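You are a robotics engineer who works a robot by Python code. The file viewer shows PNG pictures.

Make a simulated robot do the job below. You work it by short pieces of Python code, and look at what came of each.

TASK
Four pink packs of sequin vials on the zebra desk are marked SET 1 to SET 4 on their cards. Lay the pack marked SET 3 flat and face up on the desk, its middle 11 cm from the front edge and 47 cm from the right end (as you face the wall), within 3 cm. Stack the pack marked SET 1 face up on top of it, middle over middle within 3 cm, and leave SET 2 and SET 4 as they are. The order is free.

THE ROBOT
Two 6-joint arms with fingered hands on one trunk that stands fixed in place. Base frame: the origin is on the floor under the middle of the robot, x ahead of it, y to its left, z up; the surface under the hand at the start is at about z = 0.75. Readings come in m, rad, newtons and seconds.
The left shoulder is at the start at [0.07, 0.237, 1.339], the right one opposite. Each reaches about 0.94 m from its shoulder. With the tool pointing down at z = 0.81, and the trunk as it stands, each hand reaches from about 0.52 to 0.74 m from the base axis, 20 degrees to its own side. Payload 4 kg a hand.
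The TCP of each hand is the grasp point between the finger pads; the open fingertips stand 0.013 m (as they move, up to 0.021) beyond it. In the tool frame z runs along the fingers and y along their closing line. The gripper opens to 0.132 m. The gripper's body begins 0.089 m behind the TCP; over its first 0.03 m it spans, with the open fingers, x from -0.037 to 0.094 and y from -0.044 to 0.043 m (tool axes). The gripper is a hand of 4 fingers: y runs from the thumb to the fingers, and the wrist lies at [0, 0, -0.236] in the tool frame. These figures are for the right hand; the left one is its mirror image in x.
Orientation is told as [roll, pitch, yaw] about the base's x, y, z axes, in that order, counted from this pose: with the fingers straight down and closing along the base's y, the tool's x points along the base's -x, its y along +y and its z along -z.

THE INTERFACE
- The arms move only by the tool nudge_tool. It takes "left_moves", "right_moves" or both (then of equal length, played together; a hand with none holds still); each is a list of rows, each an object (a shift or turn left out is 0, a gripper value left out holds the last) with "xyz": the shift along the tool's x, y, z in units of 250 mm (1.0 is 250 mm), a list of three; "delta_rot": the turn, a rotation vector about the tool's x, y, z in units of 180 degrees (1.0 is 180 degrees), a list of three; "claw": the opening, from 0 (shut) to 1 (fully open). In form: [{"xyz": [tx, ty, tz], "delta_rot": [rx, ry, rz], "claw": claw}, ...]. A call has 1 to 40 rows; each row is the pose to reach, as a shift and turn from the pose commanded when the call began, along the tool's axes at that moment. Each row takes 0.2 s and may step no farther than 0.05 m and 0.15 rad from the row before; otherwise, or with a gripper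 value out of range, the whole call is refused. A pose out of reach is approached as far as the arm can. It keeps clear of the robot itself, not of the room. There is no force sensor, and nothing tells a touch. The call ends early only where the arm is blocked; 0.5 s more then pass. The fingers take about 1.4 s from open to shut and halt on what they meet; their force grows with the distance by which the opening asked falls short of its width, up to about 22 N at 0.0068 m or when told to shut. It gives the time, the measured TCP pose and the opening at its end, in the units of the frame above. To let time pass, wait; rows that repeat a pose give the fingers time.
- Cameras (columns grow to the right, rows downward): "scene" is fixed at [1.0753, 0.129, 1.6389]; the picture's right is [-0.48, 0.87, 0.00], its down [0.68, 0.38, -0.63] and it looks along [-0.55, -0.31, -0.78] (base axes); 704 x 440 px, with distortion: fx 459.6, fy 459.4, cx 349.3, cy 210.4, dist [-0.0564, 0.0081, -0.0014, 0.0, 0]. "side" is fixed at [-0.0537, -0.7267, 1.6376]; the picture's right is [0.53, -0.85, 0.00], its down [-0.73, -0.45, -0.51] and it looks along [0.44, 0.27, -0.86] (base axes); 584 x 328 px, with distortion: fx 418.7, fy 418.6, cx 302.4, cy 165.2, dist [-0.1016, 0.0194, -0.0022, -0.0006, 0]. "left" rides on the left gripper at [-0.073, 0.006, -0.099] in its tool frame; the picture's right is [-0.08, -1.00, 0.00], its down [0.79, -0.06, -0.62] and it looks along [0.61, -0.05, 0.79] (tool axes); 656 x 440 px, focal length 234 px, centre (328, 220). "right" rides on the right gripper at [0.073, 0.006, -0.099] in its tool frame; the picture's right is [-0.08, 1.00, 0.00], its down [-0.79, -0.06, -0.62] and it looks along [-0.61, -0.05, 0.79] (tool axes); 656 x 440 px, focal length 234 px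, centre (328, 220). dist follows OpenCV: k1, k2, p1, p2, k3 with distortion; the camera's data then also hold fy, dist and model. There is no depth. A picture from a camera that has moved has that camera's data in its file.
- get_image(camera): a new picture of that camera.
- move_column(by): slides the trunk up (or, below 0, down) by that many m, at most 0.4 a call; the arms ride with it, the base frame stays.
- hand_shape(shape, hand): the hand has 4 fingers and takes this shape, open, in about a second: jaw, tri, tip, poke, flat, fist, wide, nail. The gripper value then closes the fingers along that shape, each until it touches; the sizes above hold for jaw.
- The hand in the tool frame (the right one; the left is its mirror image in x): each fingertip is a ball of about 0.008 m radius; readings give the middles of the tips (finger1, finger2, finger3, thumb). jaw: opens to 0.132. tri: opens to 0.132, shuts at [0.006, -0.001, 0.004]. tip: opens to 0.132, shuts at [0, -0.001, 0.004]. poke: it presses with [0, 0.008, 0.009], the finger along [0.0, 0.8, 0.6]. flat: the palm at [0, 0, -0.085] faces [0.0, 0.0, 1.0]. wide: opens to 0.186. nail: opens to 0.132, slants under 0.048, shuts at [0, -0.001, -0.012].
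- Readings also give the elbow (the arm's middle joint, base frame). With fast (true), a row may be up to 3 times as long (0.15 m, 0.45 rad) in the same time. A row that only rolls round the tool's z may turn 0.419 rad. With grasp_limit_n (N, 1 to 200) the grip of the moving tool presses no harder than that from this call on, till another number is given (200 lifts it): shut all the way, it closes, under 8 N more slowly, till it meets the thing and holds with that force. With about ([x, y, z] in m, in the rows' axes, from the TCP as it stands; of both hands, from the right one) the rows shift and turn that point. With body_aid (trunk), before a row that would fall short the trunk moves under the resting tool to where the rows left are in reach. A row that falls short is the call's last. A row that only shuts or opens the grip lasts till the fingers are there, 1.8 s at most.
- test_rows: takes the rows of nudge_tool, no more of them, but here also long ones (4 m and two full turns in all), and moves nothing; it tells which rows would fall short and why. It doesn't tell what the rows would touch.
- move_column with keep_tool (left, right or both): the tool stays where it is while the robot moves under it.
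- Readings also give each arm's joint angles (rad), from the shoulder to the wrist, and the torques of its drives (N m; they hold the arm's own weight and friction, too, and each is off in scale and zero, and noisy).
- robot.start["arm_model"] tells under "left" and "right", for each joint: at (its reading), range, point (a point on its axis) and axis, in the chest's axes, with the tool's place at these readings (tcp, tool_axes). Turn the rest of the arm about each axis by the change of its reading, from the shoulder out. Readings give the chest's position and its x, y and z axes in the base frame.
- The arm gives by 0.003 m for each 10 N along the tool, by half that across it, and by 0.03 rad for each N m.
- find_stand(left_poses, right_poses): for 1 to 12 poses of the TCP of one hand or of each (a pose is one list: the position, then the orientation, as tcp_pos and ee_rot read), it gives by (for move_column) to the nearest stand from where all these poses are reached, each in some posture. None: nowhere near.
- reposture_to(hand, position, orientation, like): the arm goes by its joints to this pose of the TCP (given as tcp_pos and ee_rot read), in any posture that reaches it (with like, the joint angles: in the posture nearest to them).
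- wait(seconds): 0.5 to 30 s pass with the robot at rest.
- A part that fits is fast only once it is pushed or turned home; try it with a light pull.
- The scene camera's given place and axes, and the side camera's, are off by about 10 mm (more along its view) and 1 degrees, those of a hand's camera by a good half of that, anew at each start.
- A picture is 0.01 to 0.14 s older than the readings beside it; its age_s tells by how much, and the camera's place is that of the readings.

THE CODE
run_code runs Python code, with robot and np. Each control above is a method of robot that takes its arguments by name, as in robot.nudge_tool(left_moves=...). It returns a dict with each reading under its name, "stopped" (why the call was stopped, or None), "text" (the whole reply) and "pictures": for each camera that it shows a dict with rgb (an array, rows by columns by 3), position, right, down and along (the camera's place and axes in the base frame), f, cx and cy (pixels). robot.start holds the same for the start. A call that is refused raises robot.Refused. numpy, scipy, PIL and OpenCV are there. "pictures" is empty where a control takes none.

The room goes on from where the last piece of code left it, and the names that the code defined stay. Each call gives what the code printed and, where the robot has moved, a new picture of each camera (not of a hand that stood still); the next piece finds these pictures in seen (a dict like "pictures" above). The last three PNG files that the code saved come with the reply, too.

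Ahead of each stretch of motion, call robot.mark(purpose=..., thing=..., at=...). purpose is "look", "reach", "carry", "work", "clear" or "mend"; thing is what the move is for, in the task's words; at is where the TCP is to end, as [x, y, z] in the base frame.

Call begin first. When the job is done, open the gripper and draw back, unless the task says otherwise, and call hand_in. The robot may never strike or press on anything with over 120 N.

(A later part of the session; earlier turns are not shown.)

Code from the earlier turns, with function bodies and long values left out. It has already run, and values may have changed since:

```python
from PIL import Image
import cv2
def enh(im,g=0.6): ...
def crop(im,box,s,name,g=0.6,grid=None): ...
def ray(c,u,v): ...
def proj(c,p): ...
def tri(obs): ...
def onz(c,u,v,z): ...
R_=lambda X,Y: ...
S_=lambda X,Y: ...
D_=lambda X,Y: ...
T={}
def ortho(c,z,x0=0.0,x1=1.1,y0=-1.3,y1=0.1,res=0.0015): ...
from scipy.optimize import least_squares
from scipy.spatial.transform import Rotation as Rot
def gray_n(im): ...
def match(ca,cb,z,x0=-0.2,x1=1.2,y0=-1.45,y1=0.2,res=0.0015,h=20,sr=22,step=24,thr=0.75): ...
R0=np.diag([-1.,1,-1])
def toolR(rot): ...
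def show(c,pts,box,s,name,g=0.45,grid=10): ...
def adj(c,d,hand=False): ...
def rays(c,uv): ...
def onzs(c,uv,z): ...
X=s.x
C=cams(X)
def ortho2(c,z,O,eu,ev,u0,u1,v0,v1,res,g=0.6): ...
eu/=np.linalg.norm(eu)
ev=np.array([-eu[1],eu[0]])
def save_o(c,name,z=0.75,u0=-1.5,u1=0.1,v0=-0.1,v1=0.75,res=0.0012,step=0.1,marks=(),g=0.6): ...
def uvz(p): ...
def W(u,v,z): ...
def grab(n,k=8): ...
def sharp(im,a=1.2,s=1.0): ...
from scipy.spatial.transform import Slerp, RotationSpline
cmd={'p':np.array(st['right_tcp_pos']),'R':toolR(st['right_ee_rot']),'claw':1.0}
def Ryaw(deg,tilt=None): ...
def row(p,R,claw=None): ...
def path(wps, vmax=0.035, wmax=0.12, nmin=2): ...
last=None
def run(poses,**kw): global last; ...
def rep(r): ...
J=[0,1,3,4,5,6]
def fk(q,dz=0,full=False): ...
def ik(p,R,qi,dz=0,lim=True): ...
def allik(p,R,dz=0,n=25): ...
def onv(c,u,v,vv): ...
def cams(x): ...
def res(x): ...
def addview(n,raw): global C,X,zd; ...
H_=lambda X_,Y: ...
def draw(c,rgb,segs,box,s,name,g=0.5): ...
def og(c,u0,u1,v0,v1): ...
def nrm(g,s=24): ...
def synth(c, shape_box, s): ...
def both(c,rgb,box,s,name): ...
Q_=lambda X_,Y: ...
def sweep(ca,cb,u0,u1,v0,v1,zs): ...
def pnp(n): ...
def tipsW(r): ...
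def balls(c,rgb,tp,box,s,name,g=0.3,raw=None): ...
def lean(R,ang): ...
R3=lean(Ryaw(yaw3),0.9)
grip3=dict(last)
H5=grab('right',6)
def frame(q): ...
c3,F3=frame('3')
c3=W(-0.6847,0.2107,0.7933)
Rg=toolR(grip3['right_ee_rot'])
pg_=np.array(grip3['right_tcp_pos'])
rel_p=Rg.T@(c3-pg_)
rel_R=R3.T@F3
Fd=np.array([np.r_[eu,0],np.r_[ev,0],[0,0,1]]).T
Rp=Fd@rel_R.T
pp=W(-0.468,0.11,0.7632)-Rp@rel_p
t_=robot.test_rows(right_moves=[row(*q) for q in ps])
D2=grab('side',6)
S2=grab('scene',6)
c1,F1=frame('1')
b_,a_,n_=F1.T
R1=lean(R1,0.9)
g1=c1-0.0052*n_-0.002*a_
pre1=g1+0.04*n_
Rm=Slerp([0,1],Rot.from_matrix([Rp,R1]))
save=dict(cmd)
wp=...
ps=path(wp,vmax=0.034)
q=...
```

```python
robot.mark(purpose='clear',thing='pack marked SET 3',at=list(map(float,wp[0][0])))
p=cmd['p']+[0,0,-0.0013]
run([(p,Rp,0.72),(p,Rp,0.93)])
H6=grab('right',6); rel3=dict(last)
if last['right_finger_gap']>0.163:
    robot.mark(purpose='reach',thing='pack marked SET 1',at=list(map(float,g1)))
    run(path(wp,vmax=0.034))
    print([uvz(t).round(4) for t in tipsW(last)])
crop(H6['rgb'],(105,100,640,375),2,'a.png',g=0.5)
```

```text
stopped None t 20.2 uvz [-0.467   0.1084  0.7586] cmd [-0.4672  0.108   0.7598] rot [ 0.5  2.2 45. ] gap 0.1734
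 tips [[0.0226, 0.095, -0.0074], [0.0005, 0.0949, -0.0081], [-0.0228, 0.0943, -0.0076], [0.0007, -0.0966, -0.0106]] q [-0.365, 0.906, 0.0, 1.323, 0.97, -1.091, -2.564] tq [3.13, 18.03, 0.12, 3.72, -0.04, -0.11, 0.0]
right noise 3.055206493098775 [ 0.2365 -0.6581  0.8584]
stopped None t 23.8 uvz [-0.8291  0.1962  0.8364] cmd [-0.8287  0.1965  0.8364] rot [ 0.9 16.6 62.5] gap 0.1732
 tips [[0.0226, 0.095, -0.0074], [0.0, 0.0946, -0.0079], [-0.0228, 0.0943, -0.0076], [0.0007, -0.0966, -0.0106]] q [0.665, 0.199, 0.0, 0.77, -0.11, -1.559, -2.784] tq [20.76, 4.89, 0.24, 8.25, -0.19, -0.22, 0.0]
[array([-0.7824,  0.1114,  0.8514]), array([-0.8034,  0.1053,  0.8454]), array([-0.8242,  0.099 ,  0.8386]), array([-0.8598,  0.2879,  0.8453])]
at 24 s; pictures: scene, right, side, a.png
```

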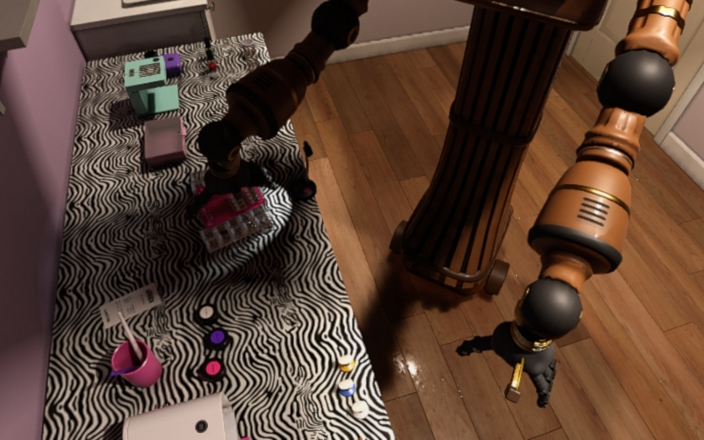

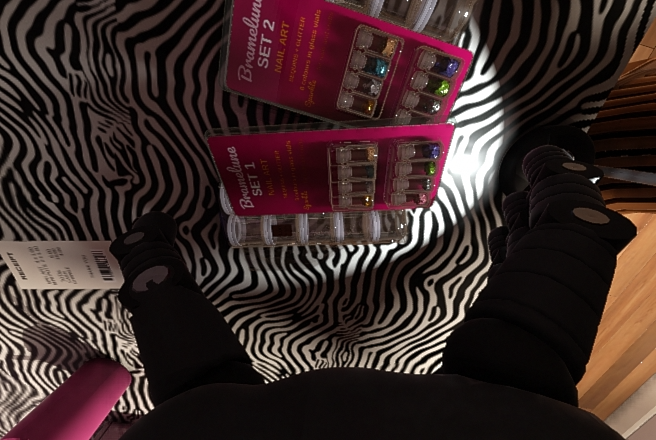

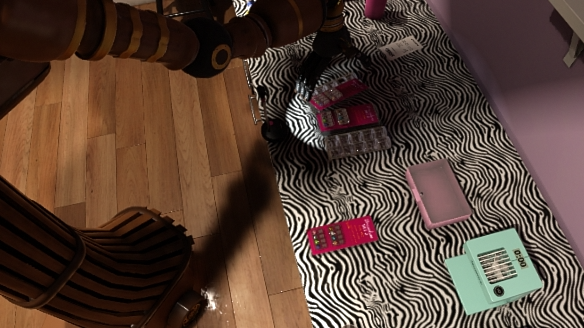

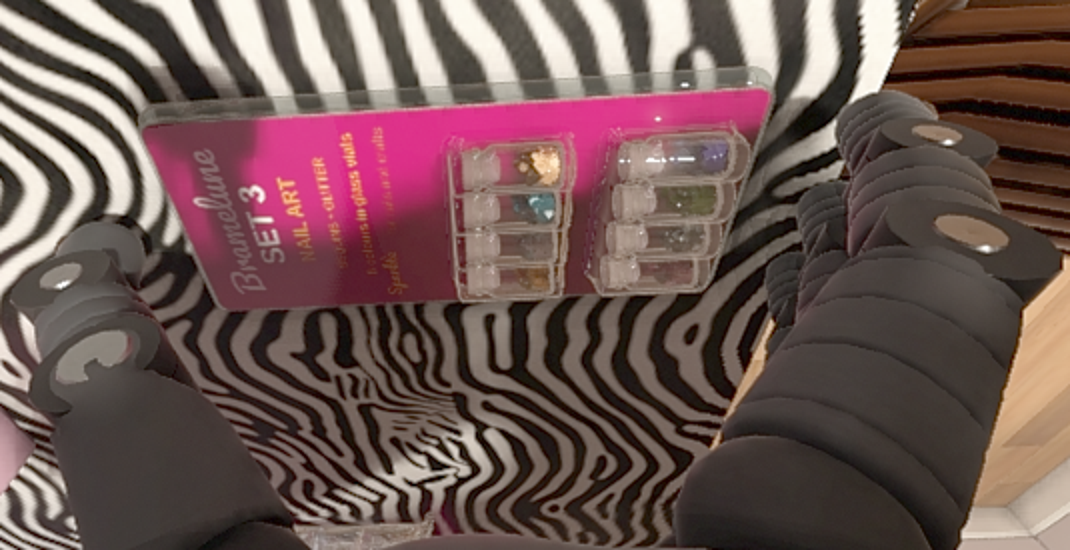

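```python
H7=grab('right',8); addview('h7',H7); D3=grab('side',4)
segs=[([T[k]-n_*h for h in(0,.013)],(0,255,0)) for k in('1FR','1BR','1FL','1BL')]+[([T[k]],(0,255,255)) for k in('2FR','2BR','2FL','2BL')]
draw(C['h7'],H7['rgb'],segs,(195,30,485,265),5,'r.png',g=0.45)
cs3=dict(C['side']); cs3['rgb']=D3['rgb']
save_o(cs3,'o.png',z=0.7632,u0=-0.56,u1=-0.38,v0=-0.02,v1=0.22,res=0.0003,step=0.02,marks=[(-.468,.11),(-.6,0,-.3,0)])
c6=adj(H6,X[12:18])
save_o(c6,'o2.png',z=0.7632,u0=-0.56,u1=-0.38,v0=-0.02,v1=0.22,res=0.0003,step=0.02,marks=[(-.468,.11)])
Image.fromarray(np.hstack([np.array(Image.open('o.png')),np.array(Image.open('o2.png'))])).save('o.png')
```

```text
right noise 2.6838742819101524 [ 0.5837 -0.453   0.9524]
[[ 0.0134  0.0034  0.0166 -0.0079  0.0019  0.0059]
 [-0.0034 -0.0073  0.0237 -0.0041  0.004   0.0056]
 [-0.0039  0.0059 -0.0058  0.0048  0.0014 -0.0117]] 0.7505 [[ 0.0002  0.0009 -0.0007  0.0003 -0.0003  0.0007]
 [ 0.0001  0.0002 -0.0003 -0.0007  0.0007 -0.0015]
 [ 0.0003  0.0003  0.0002  0.0007 -0.0003 -0.0013]
 [-0.0013 -0.0009  0.0003 -0.      0.0009  0.0002]
 [-0.0001 -0.0006  0.0003  0.0001 -0.0008  0.001 ]]
side noise 0.6143219798339343 [-0.0537 -0.7267  1.6376]
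at 24 s; pictures: r.png, o2.png, o.png
```

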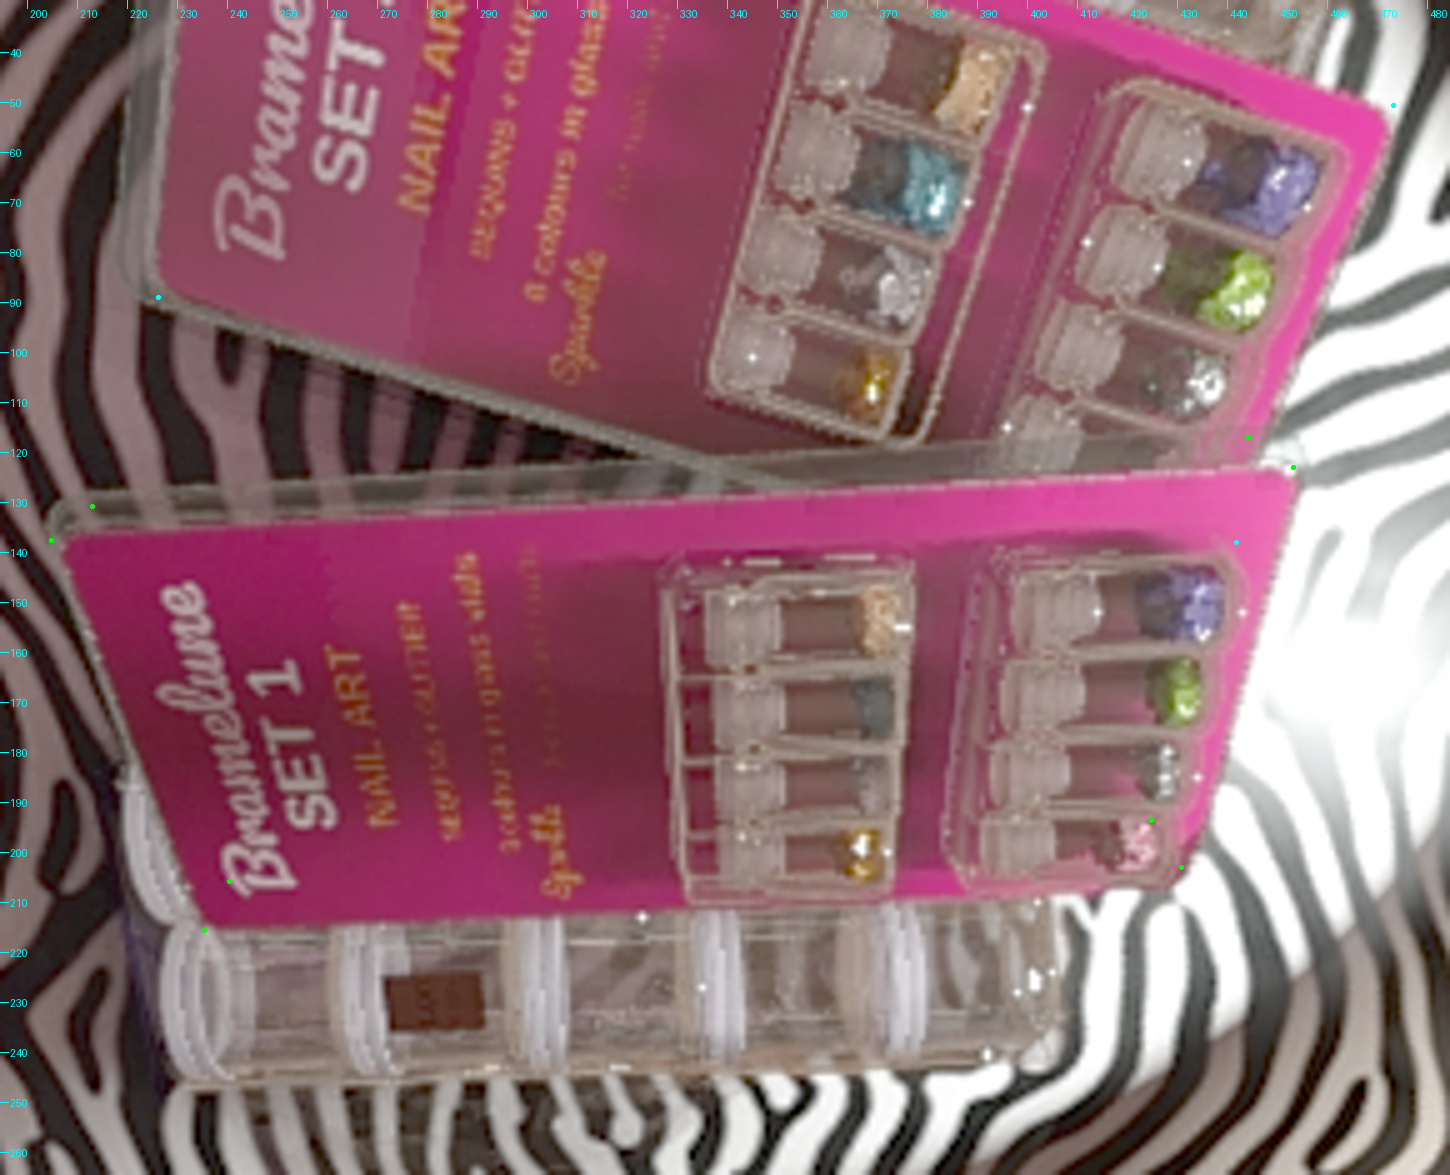

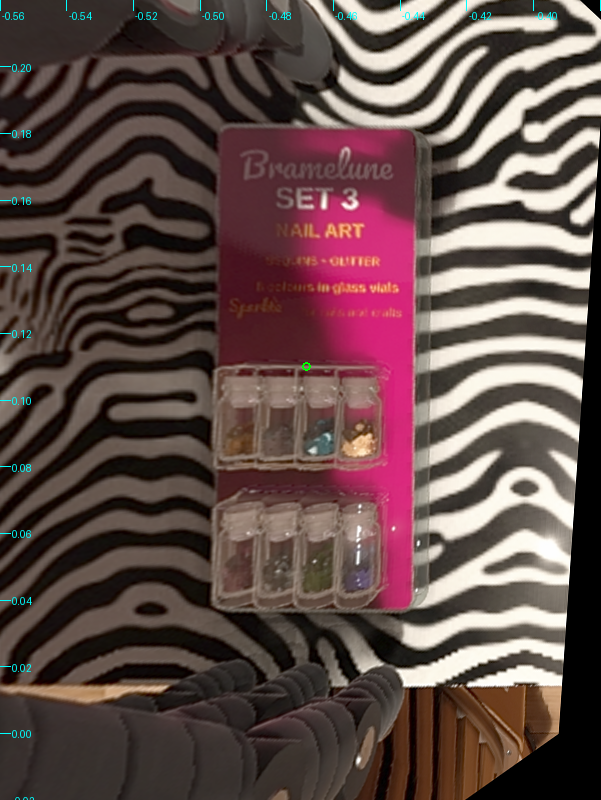

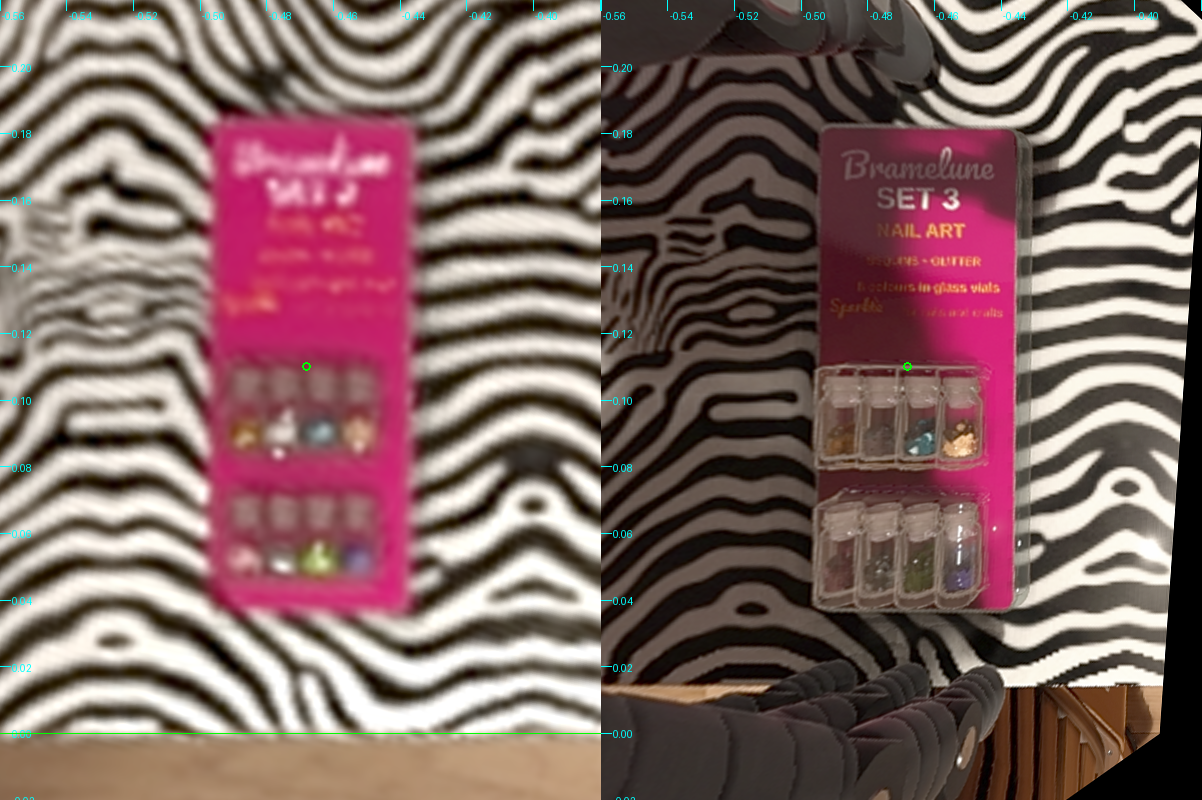

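```python
robot.mark(purpose='reach',thing='pack marked SET 1',at=list(map(float,g1)))
run(path([(g1,R1,0.91)],vmax=0.014,nmin=4))
print(F1.T@(np.array(last['right_tcp_pos'])-g1),[(F1.T@(t-c1)).round(4) for t in tipsW(last)])
```

```text
stopped None t 25.1 uvz [-0.818   0.1999  0.7978] cmd [-0.8176  0.1999  0.7982] rot [ 0.9 16.6 62.5] gap 0.1659
 tips [[0.0234, 0.0924, -0.0075], [0.0004, 0.0932, -0.0071], [-0.0234, 0.0926, -0.0071], [-0.0004, -0.0953, -0.0087]] q [0.703, 0.204, 0.0, 0.581, -0.113, -1.408, -2.775] tq [20.89, 4.24, 0.28, 7.91, -0.26, -0.27, 0.01]
[-0.00047216  0.00011602 -0.00024212] [array([ 0.0234, -0.0941,  0.0033]), array([ 0.0004, -0.095 ,  0.0031]), array([-0.0234, -0.0945,  0.0032]), array([-0.0012,  0.0935,  0.0018])]
at 25 s; pictures: scene, right, side
```

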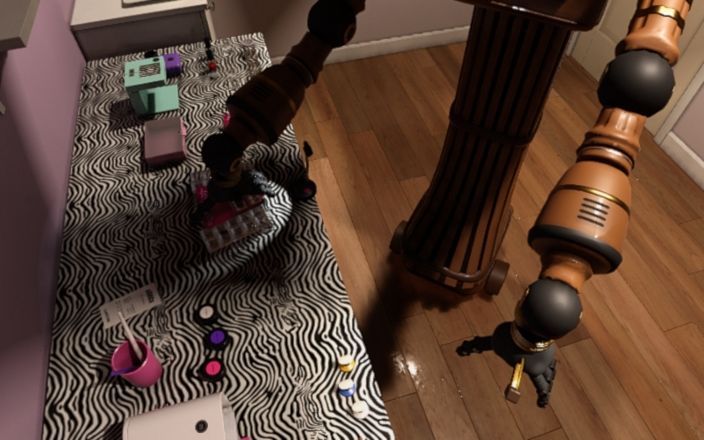

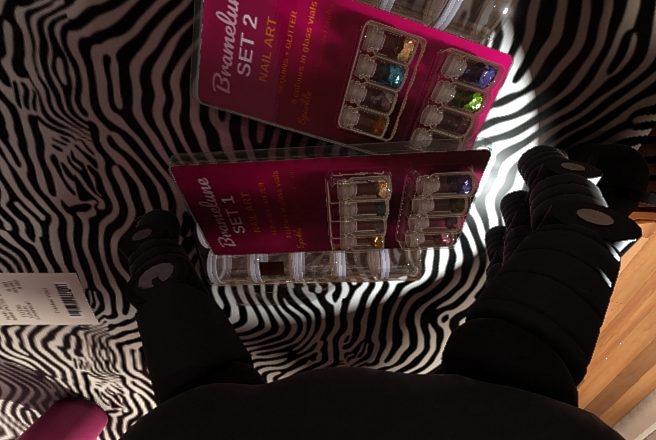

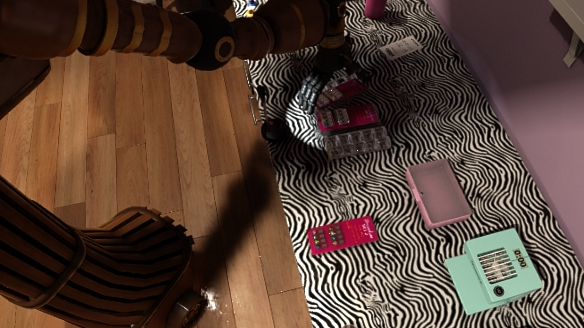

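```python
p=cmd['p']
run([(p,R1,0.86),(p,R1,0.72)],grasp_limit_n=10)
H8=grab('right',6); grip1=dict(last); print([(F1.T@(t-c1)).round(4) for t in tipsW(last)])
if 0.145<last['right_finger_gap']<0.155:
    robot.mark(purpose='carry',thing='pack marked SET 1',at=list(map(float,W(-0.466,0.102,0.782))))
    run(path([(cmd['p']+0.012*n_+[0,0,0.02],R1)],vmax=0.012,nmin=4))
    H9=grab('right',6); crop(H9['rgb'],(135,15,610,315),3,'b.png',g=0.42)
crop(H8['rgb'],(135,15,610,315),3,'a.png',g=0.42)
```

```text
stopped None t 26.6 uvz [-0.8194  0.1999  0.7979] cmd [-0.8176  0.1999  0.7982] rot [ 0.7 16.6 62.3] gap 0.15
 tips [[0.0238, 0.0839, -0.0006], [-0.0004, 0.0843, -0.0011], [-0.024, 0.0843, -0.0006], [0.0003, -0.0832, -0.0007]] q [0.702, 0.204, 0.0, 0.585, -0.113, -1.41, -2.775] tq [19.74, 4.66, 0.25, 7.43, -0.18, -0.3, -0.01]
right noise 2.0996577547508783 [ 0.578  -0.4626  0.9145]
[array([ 0.0223, -0.0853, -0.0035]), array([-0.0019, -0.0857, -0.0029]), array([-0.0255, -0.0858, -0.0032]), array([-0.0016,  0.0817, -0.0052])]
stopped None t 27.9 uvz [-0.8208  0.1974  0.8298] cmd [-0.8209  0.1989  0.8297] rot [ 1.  17.  62.5] gap 0.1505
 tips [[0.0233, 0.0845, 0.0002], [-0.0004, 0.0843, -0.0011], [-0.0232, 0.0833, 0.0006], [0.0003, -0.0832, -0.0007]] q [0.656, 0.209, 0.0, 0.757, -0.108, -1.545, -2.787] tq [21.74, 4.5, 0.25, 7.94, -0.39, -0.1, -0.01]
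right noise 1.6105733542328624 [ 0.5786 -0.4597  0.9453]
at 28 s; pictures: scene, right, side, b.png, a.png
```

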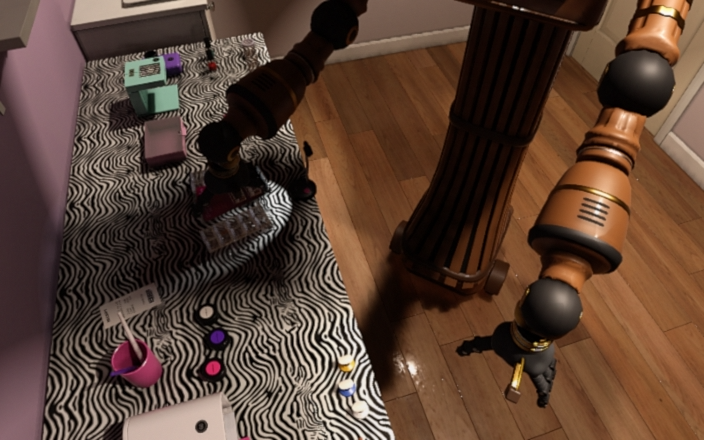

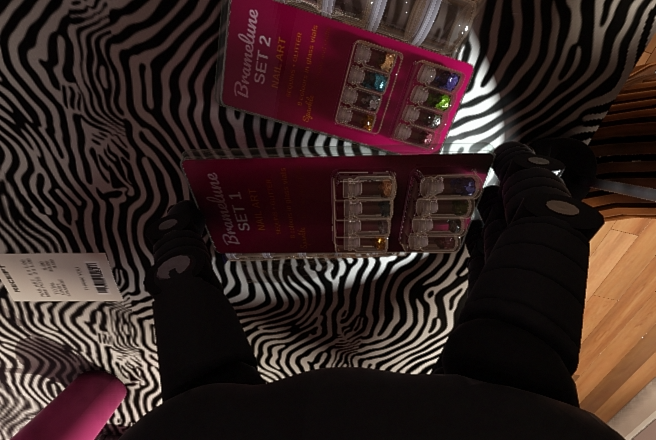

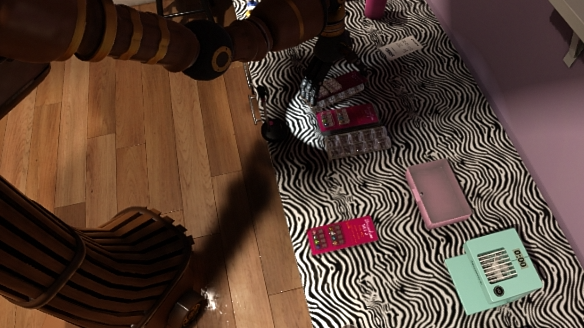

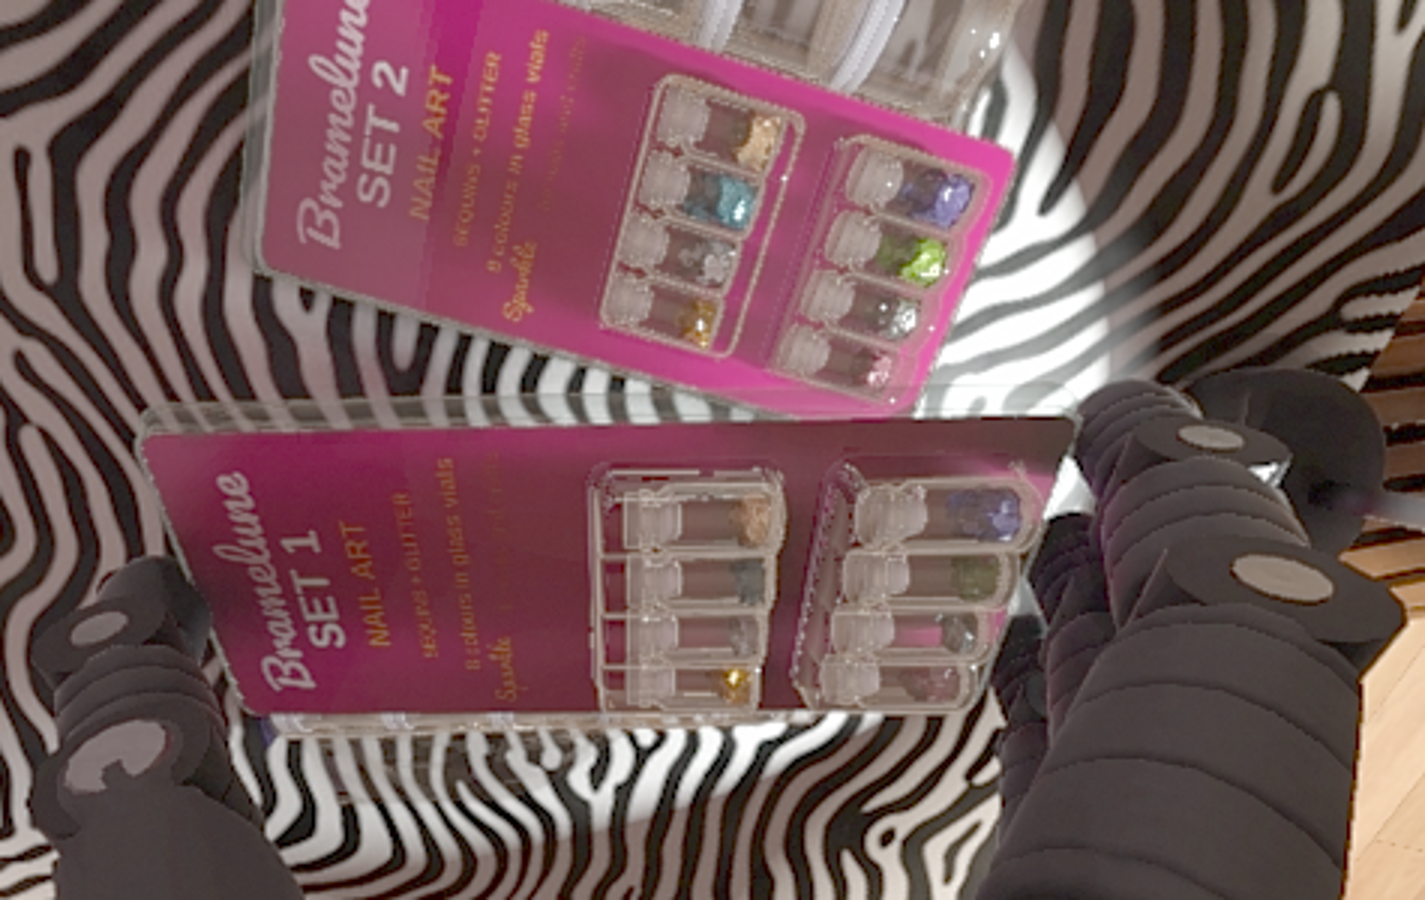

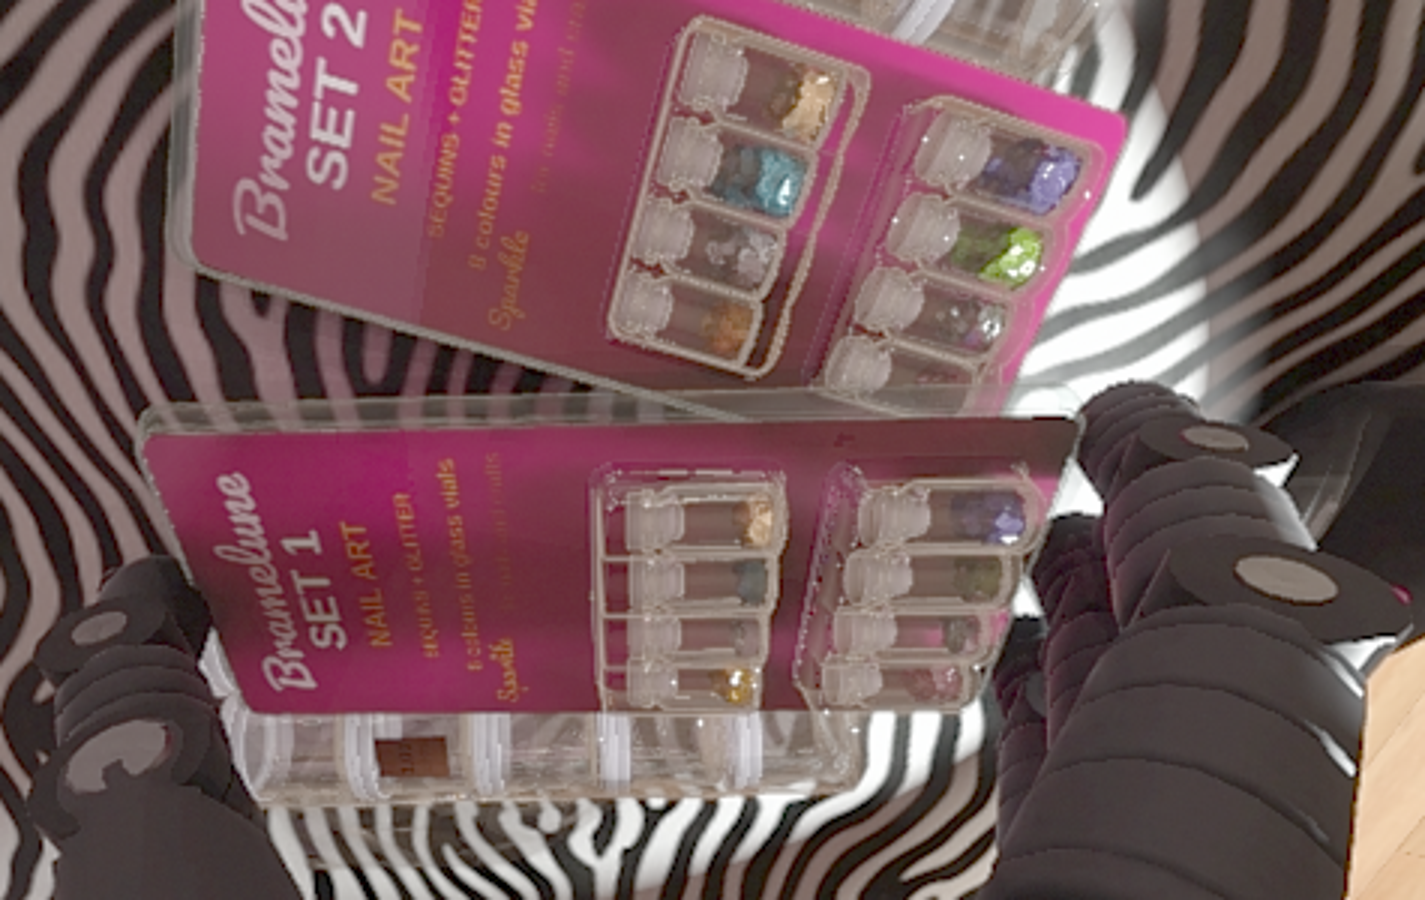

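```python
def inhand(Hraw,r,uvs):
    Rt=toolR(r['right_ee_rot']); tp=np.array(r['right_tcp_pos'])
    cam={'position':np.array([0.0715,0.0033,-0.1064]),'f':233.7,'cx':328.,'cy':220.}
    c=adj(Hraw,X[12:18])
    for k in('right','down','along'): cam[k]=Rt.T@c[k]
    Lc=np.array([[.029,-.073,0],[-.029,-.073,0],[-.029,.073,0],[.029,.073,0]])
    B=np.diag([1.,-1,-1])
    s=least_squares(lambda x:np.r_[(proj(cam,x[:3]+Lc@(Rot.from_rotvec(x[3:]).as_matrix()@B).T)-np.array(uvs)).ravel(),x[3:]/0.05],np.zeros(6))
    return s.x,np.abs(s.fun).max()
print('set3',inhand(H5,grip3,[(493,146),(456,249.5),(213.8,255.2),(171.5,165.5)]),rel_p,Rot.from_matrix(rel_R@np.diag([1,-1,-1])).as_rotvec())
x1,e=inhand(H9,last,[(493,153.3),(459.5,250.5),(216,253),(182.5,160)]); print('set1',x1,e)
```

```text
set3 (array([ 5.67385610e-05, -1.78704245e-03, -6.69049726e-03, -3.00696821e-02,
       -5.20993132e-02, -6.38938887e-03]), np.float64(2.426385385568665)) [-0.00014315 -0.0019218  -0.00462156] [ 0.01100238 -0.03467502 -0.00104752]
set1 [-0.00089871  0.00186113 -0.00392752 -0.00775866 -0.09089367  0.03836989] 1.8178733973137344
at 28 s; pictures: none, as the robot has not moved
```

```python
rel_p1=np.array([-0.001,0.0017,-0.004]); rel_R1=Rot.from_rotvec([0.02,-0.04,0.038]).as_matrix()@np.diag([1.,-1,-1])
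Rp1=Fd@rel_R1.T; pp1=W(-0.466,0.102,0.786)-Rp1@rel_p1
print(uvz(pp1),np.degrees(Rot.from_matrix(Rp1@R0).as_euler('xyz')))
robot.mark(purpose='carry',thing='pack marked SET 1',at=list(map(float,pp1)))
Rm=Slerp([0,1],Rot.from_matrix([R1,Rp1]))
ps=path([(W(-0.76,0.19,0.845),Rm(0.22).as_matrix()),(W(-0.60,0.145,0.84),Rm(0.75).as_matrix()),(pp1+np.r_[-0.014*eu+0.004*ev,0.03],Rp1),(pp1+[0,0,0.008],Rp1)],vmax=0.03)
t_=robot.test_rows(right_moves=[row(*q) for q in ps]); print(len(ps),t_['text'])
if 'would fall short' not in t_['text']: run(ps)
print([uvz(t).round(4) for t in tipsW(last)])
H10=grab('right',6); crop(H10['rgb'],(135,90,610,315),3,'b.png',g=0.45)
```

```text
[-0.46490398  0.1036599   0.78200832] [ 1.18980883  2.26934304 47.24575527]
16 every row is in reach
right fingertips at the last pose, as now bent (base frame): [[0.207, -0.571, 0.793], [0.223, -0.554, 0.793], [0.239, -0.538, 0.791], [0.345, -0.668, 0.789]]
stopped None t 31.6 uvz [-0.4658  0.1045  0.7904] cmd [-0.4649  0.1037  0.79  ] rot [ 1.5  2.3 47.1] gap 0.1481
 tips [[0.023, 0.0831, -0.0006], [-0.0002, 0.0832, 0.0003], [-0.0232, 0.0833, 0.0006], [0.0003, -0.0832, -0.0007]] q [-0.459, 1.019, 0.0, 1.433, 1.063, -1.084, -2.52] tq [2.9, 18.36, 0.29, 3.4, -0.11, -0.18, 0.04]
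[array([-0.4399,  0.0223,  0.7941]), array([-0.4631,  0.0213,  0.7923]), array([-0.486 ,  0.0204,  0.791 ]), array([-0.4684,  0.1876,  0.7889])]
right noise 2.2676998473396695 [ 0.2363 -0.6585  0.8909]
at 32 s; pictures: scene, right, side, b.png
```

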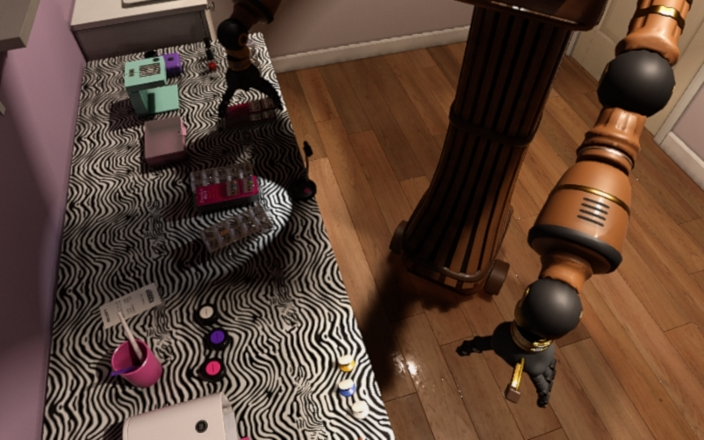

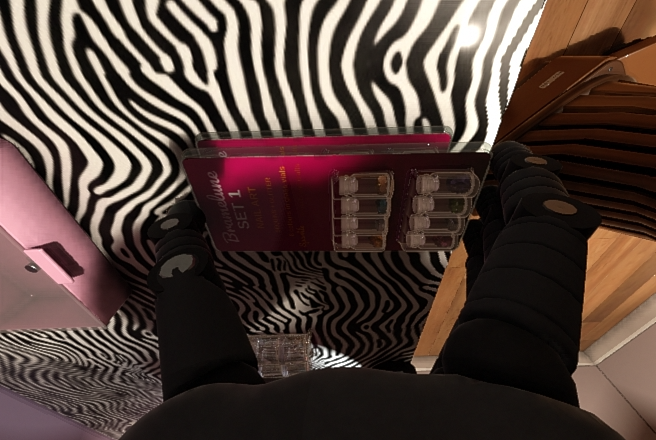

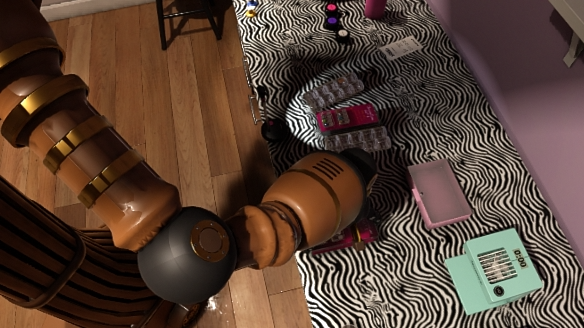

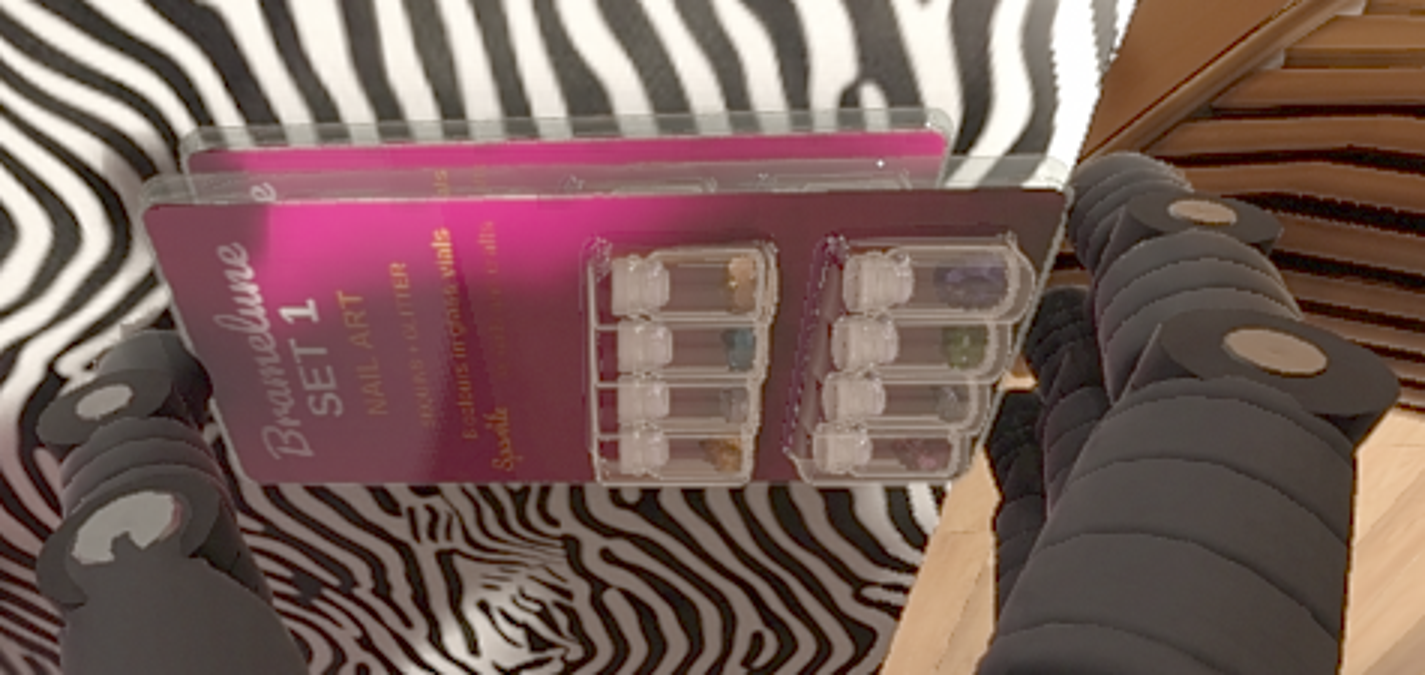

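```python
run(path([(cmd['p']+np.r_[-0.0005*ev,-0.008],Rp1)],vmax=0.004,nmin=3))
H11=grab('right',6); crop(H11['rgb'],(135,90,610,315),3,'a.png',g=0.45)
def shift(a,b,box):
    x0,y0,x1,y1=box; A=a[y0:y1,x0:x1].mean(2).astype(np.float32); B=b[y0-5:y1+5,x0-5:x1+5].mean(2).astype(np.float32)
    A=cv2.resize(A,None,fx=4,fy=4,interpolation=cv2.INTER_CUBIC); B=cv2.resize(B,None,fx=4,fy=4,interpolation=cv2.INTER_CUBIC)
    r=cv2.matchTemplate(B,A,cv2.TM_CCOEFF_NORMED); i,j=np.unravel_index(r.argmax(),r.shape); return (j/4-5,i/4-5,round(float(r.max()),2))
for bx in((205,170,250,240),(330,170,390,245),(400,170,470,245)): print(shift(H10['rgb'],H11['rgb'],bx))
```

```text
stopped None t 32.5 uvz [-0.4643  0.1028  0.783 ] cmd [-0.4649  0.1032  0.782 ] rot [ 1.2  2.2 47.2] gap 0.1484
 tips [[0.023, 0.0831, -0.0006], [-0.0002, 0.0832, 0.0003], [-0.0231, 0.0822, -0.0002], [-0.0002, -0.0846, -0.0007]] q [-0.445, 0.995, 0.0, 1.412, 1.042, -1.086, -2.536] tq [1.46, 15.98, 0.16, 3.12, 0.0, -0.19, 0.05]
right noise 3.4682437828283597 [ 0.2338 -0.6582  0.8844]
(np.float64(-0.5), np.float64(0.75), 0.95)
(np.float64(-0.25), np.float64(0.5), 0.92)
(np.float64(-0.25), np.float64(0.25), 0.96)
at 33 s; pictures: scene, right, side, a.png
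```

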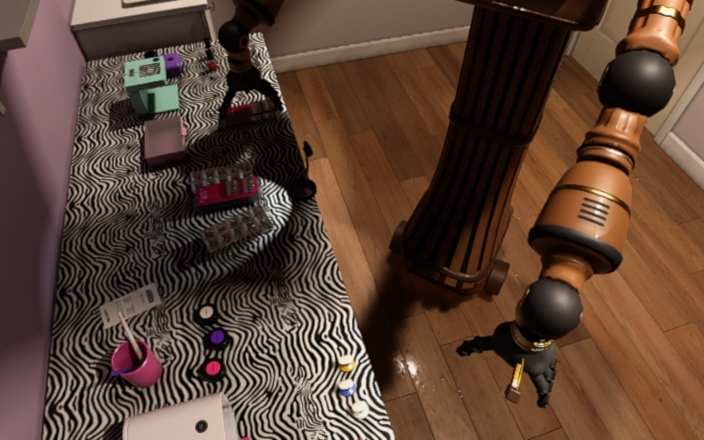

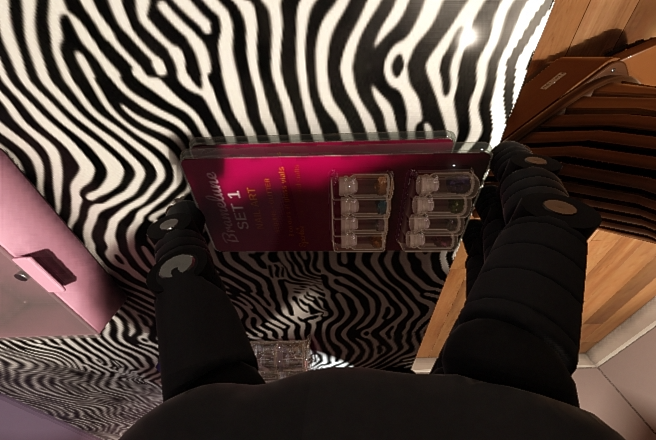

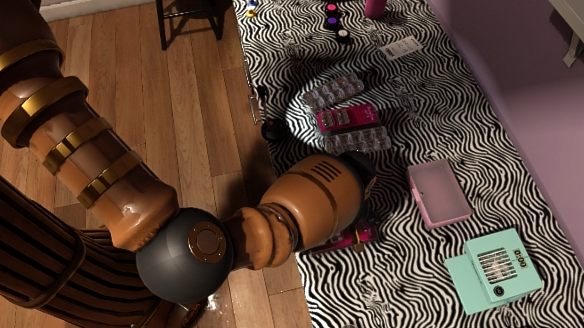

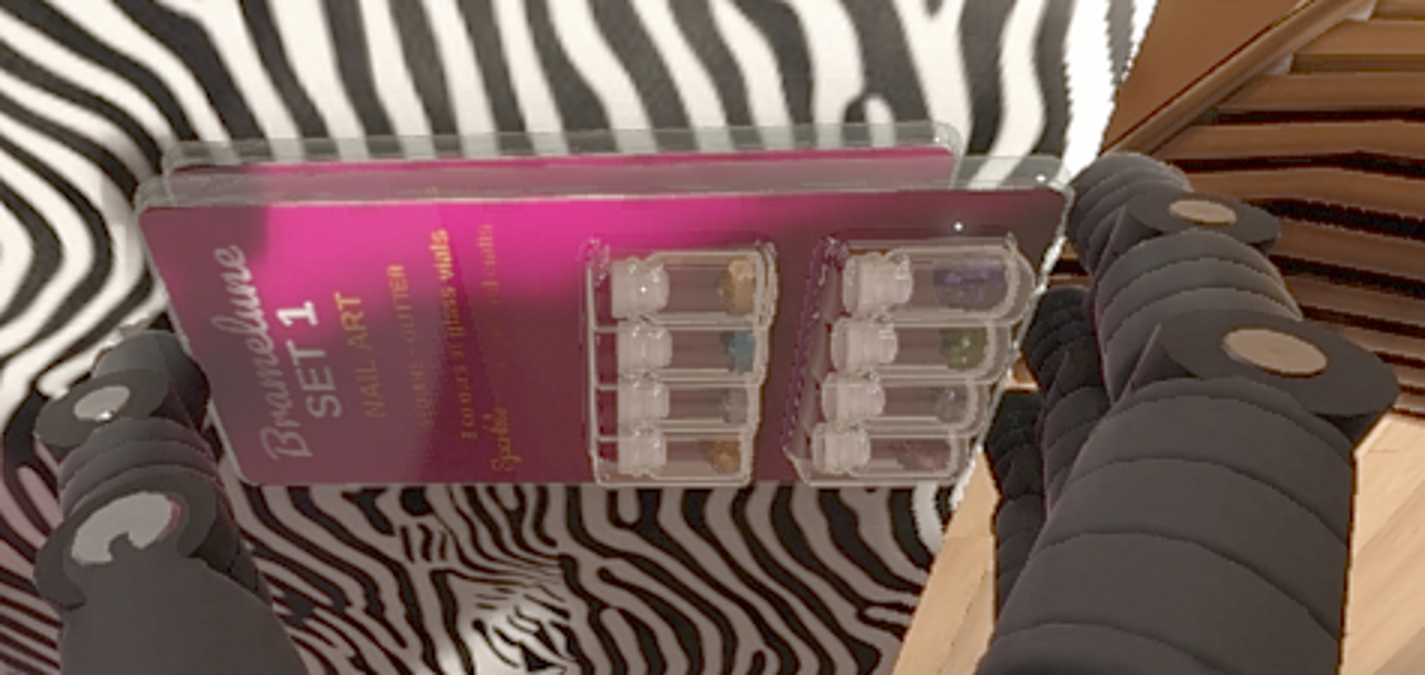

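```python
end=W(-0.545,0.12,0.92)
robot.mark(purpose='clear',thing='pack marked SET 1',at=list(map(float,end)))
run([(cmd['p'],Rp1,0.95)])
H12=grab('right',6); rel1=dict(last); crop(H12['rgb'],(105,90,640,315),3,'a.png',g=0.45)
print([shift(H11['rgb'],H12['rgb'],bx) for bx in((205,170,250,240),(330,170,390,245),(400,170,470,245))])
if last['right_finger_gap']>0.165:
    ps=path([(cmd['p']+np.r_[-0.004*eu,0.04],Rp1,0.97),(end,Ryaw(45),1.0)],vmax=0.03)
    t_=robot.test_rows(right_moves=[row(*q) for q in ps]); print(len(ps),t_['text'])
    if 'would fall short' not in t_['text']: run(ps)
```

```text
stopped None t 33.8 uvz [-0.4655  0.1028  0.7822] cmd [-0.4649  0.1032  0.782 ] rot [ 1.4  2.3 47.2] gap 0.1756
 tips [[0.0223, 0.0962, -0.0089], [-0.0001, 0.097, -0.0085], [-0.0237, 0.0957, -0.0092], [-0.0001, -0.0983, -0.0118]] q [-0.445, 0.993, 0.0, 1.412, 1.042, -1.086, -2.538] tq [3.47, 17.57, 0.21, 3.19, -0.05, -0.07, 0.0]
right noise 2.3408312035069794 [ 0.2348 -0.6575  0.8829]
[(np.float64(-1.25), np.float64(3.25), 0.96), (np.float64(1.25), np.float64(0.75), 0.92), (np.float64(0.25), np.float64(-0.75), 0.74)]
7 right hand would fall short: row 5, 6, 7 (row 5: the arm can't take that pose from this posture; short by 0.027 m and 0.017 rad; the last pose is in reach with the trunk moved by 0.05 m; with body_aid the robot looks for a place from which the rows are in reach)
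right fingertips at the last pose, as now bent (base frame): [[0.268, -0.515, 0.929], [0.284, -0.498, 0.929], [0.301, -0.482, 0.929], [0.422, -0.636, 0.932]]
at 34 s; pictures: scene, right, side, a.png
```

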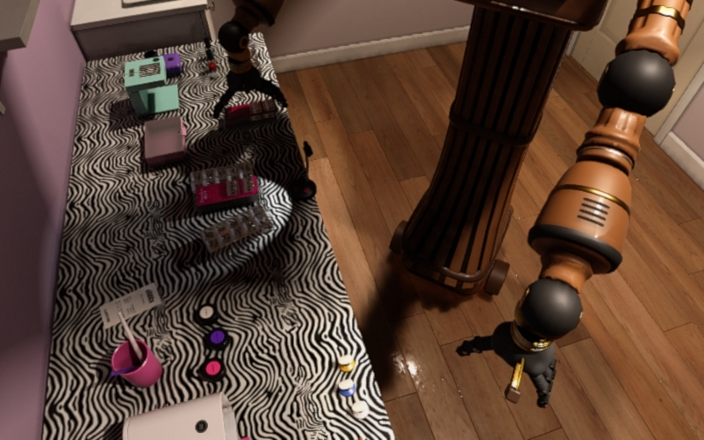

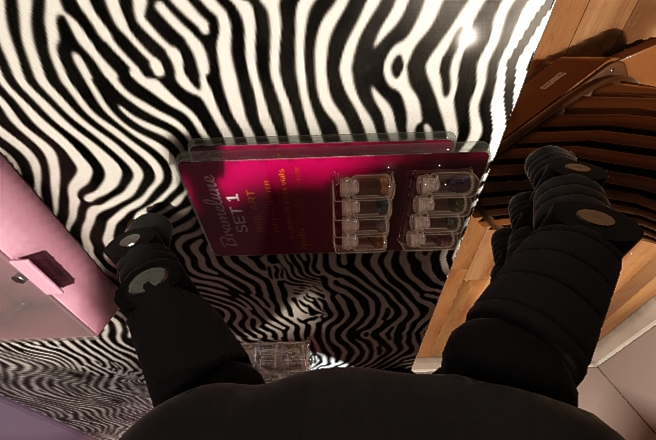

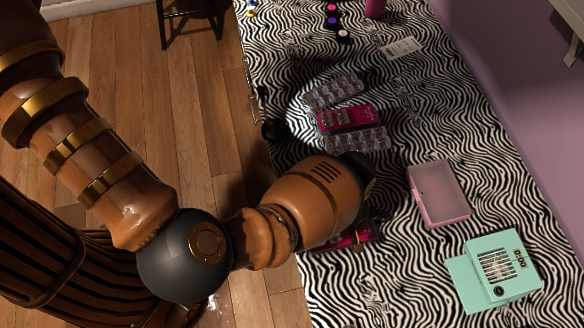

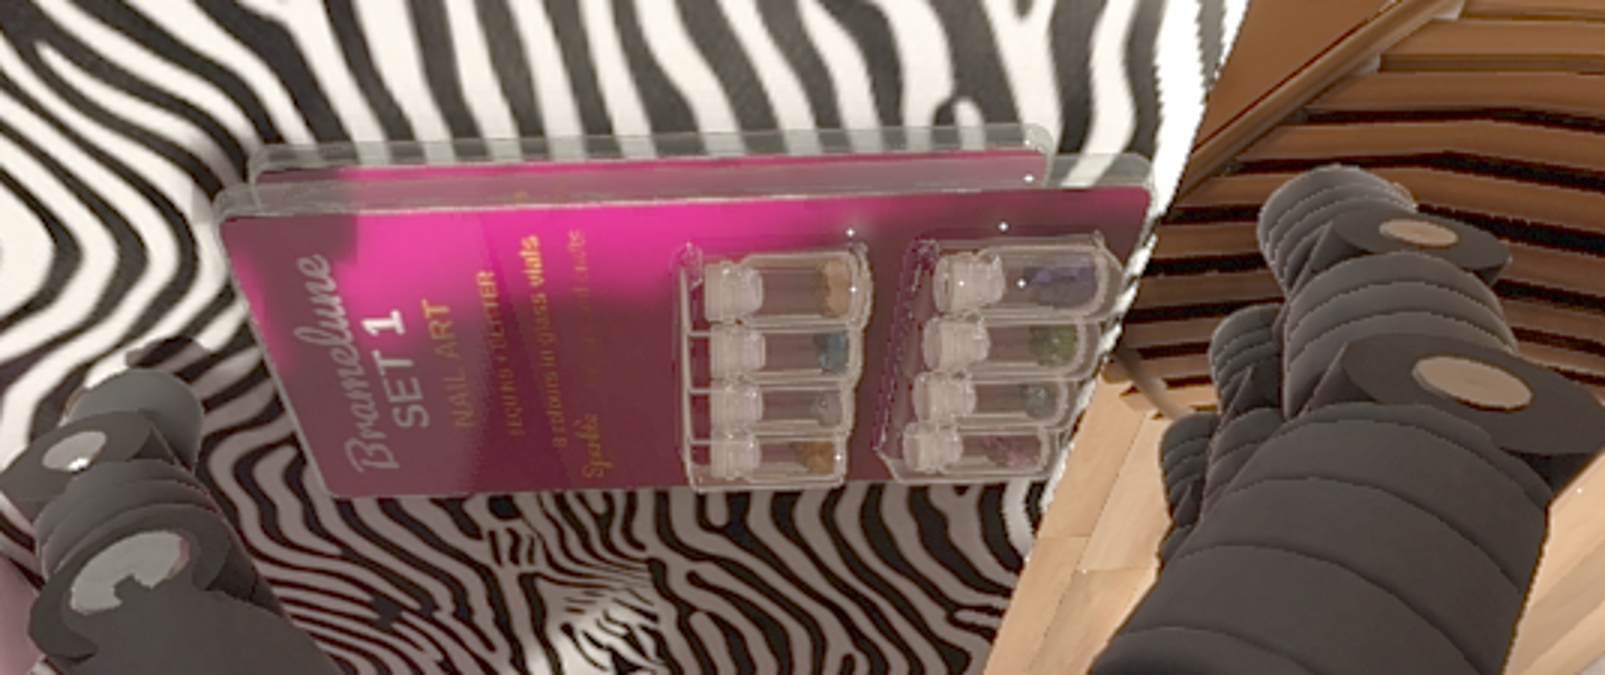

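```python
end=W(-0.635,0.125,0.935)
robot.mark(purpose='clear',thing='pack marked SET 1',at=list(map(float,end)))
ps=path([(cmd['p']+np.r_[-0.006*eu,0.035],Rp1,0.97),(W(-0.54,0.108,0.865),Rp1,1.0),(end,Rp1,1.0)],vmax=0.033)
t_=robot.test_rows(right_moves=[row(*q) for q in ps]); print(len(ps),t_['text'])
if 'would fall short' not in t_['text']: run(ps)
S4=grab('scene',6); D4=grab('side',6); H13=grab('right',6)
crop(sharp(S4['rgb']),(205,85,295,145),10,'s.png',g=0.5,grid=10)
crop(sharp(D4['rgb']),(295,200,395,270),10,'d.png',g=0.5,grid=10)
```

```text
9 every row is in reach
right fingertips at the last pose, as now bent (base frame): [[0.334, -0.458, 0.947], [0.349, -0.44, 0.946], [0.365, -0.424, 0.945], [0.492, -0.573, 0.945]]
stopped None t 36.2 uvz [-0.6357  0.124   0.9357] cmd [-0.635  0.125  0.935] rot [ 1.3  2.3 47.2] gap 0.1858
 tips [[0.0228, 0.1036, -0.0136], [-0.0004, 0.1024, -0.0127], [-0.0232, 0.1032, -0.0129], [0.0007, -0.1018, -0.0151]] q [-0.066, 0.929, 0.0, 1.744, 0.918, -1.655, -2.257] tq [8.31, 16.87, 0.24, 5.17, 0.08, -0.03, 0.02]
scene noise 0.6545566032276536 [1.0753 0.129  1.6389]
side noise 0.6744473079609129 [-0.0537 -0.7267  1.6376]
right noise 4.476751522707615 [ 0.3702 -0.5522  1.0369]
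at 36 s; pictures: scene, right, side, s.png, d.png
```

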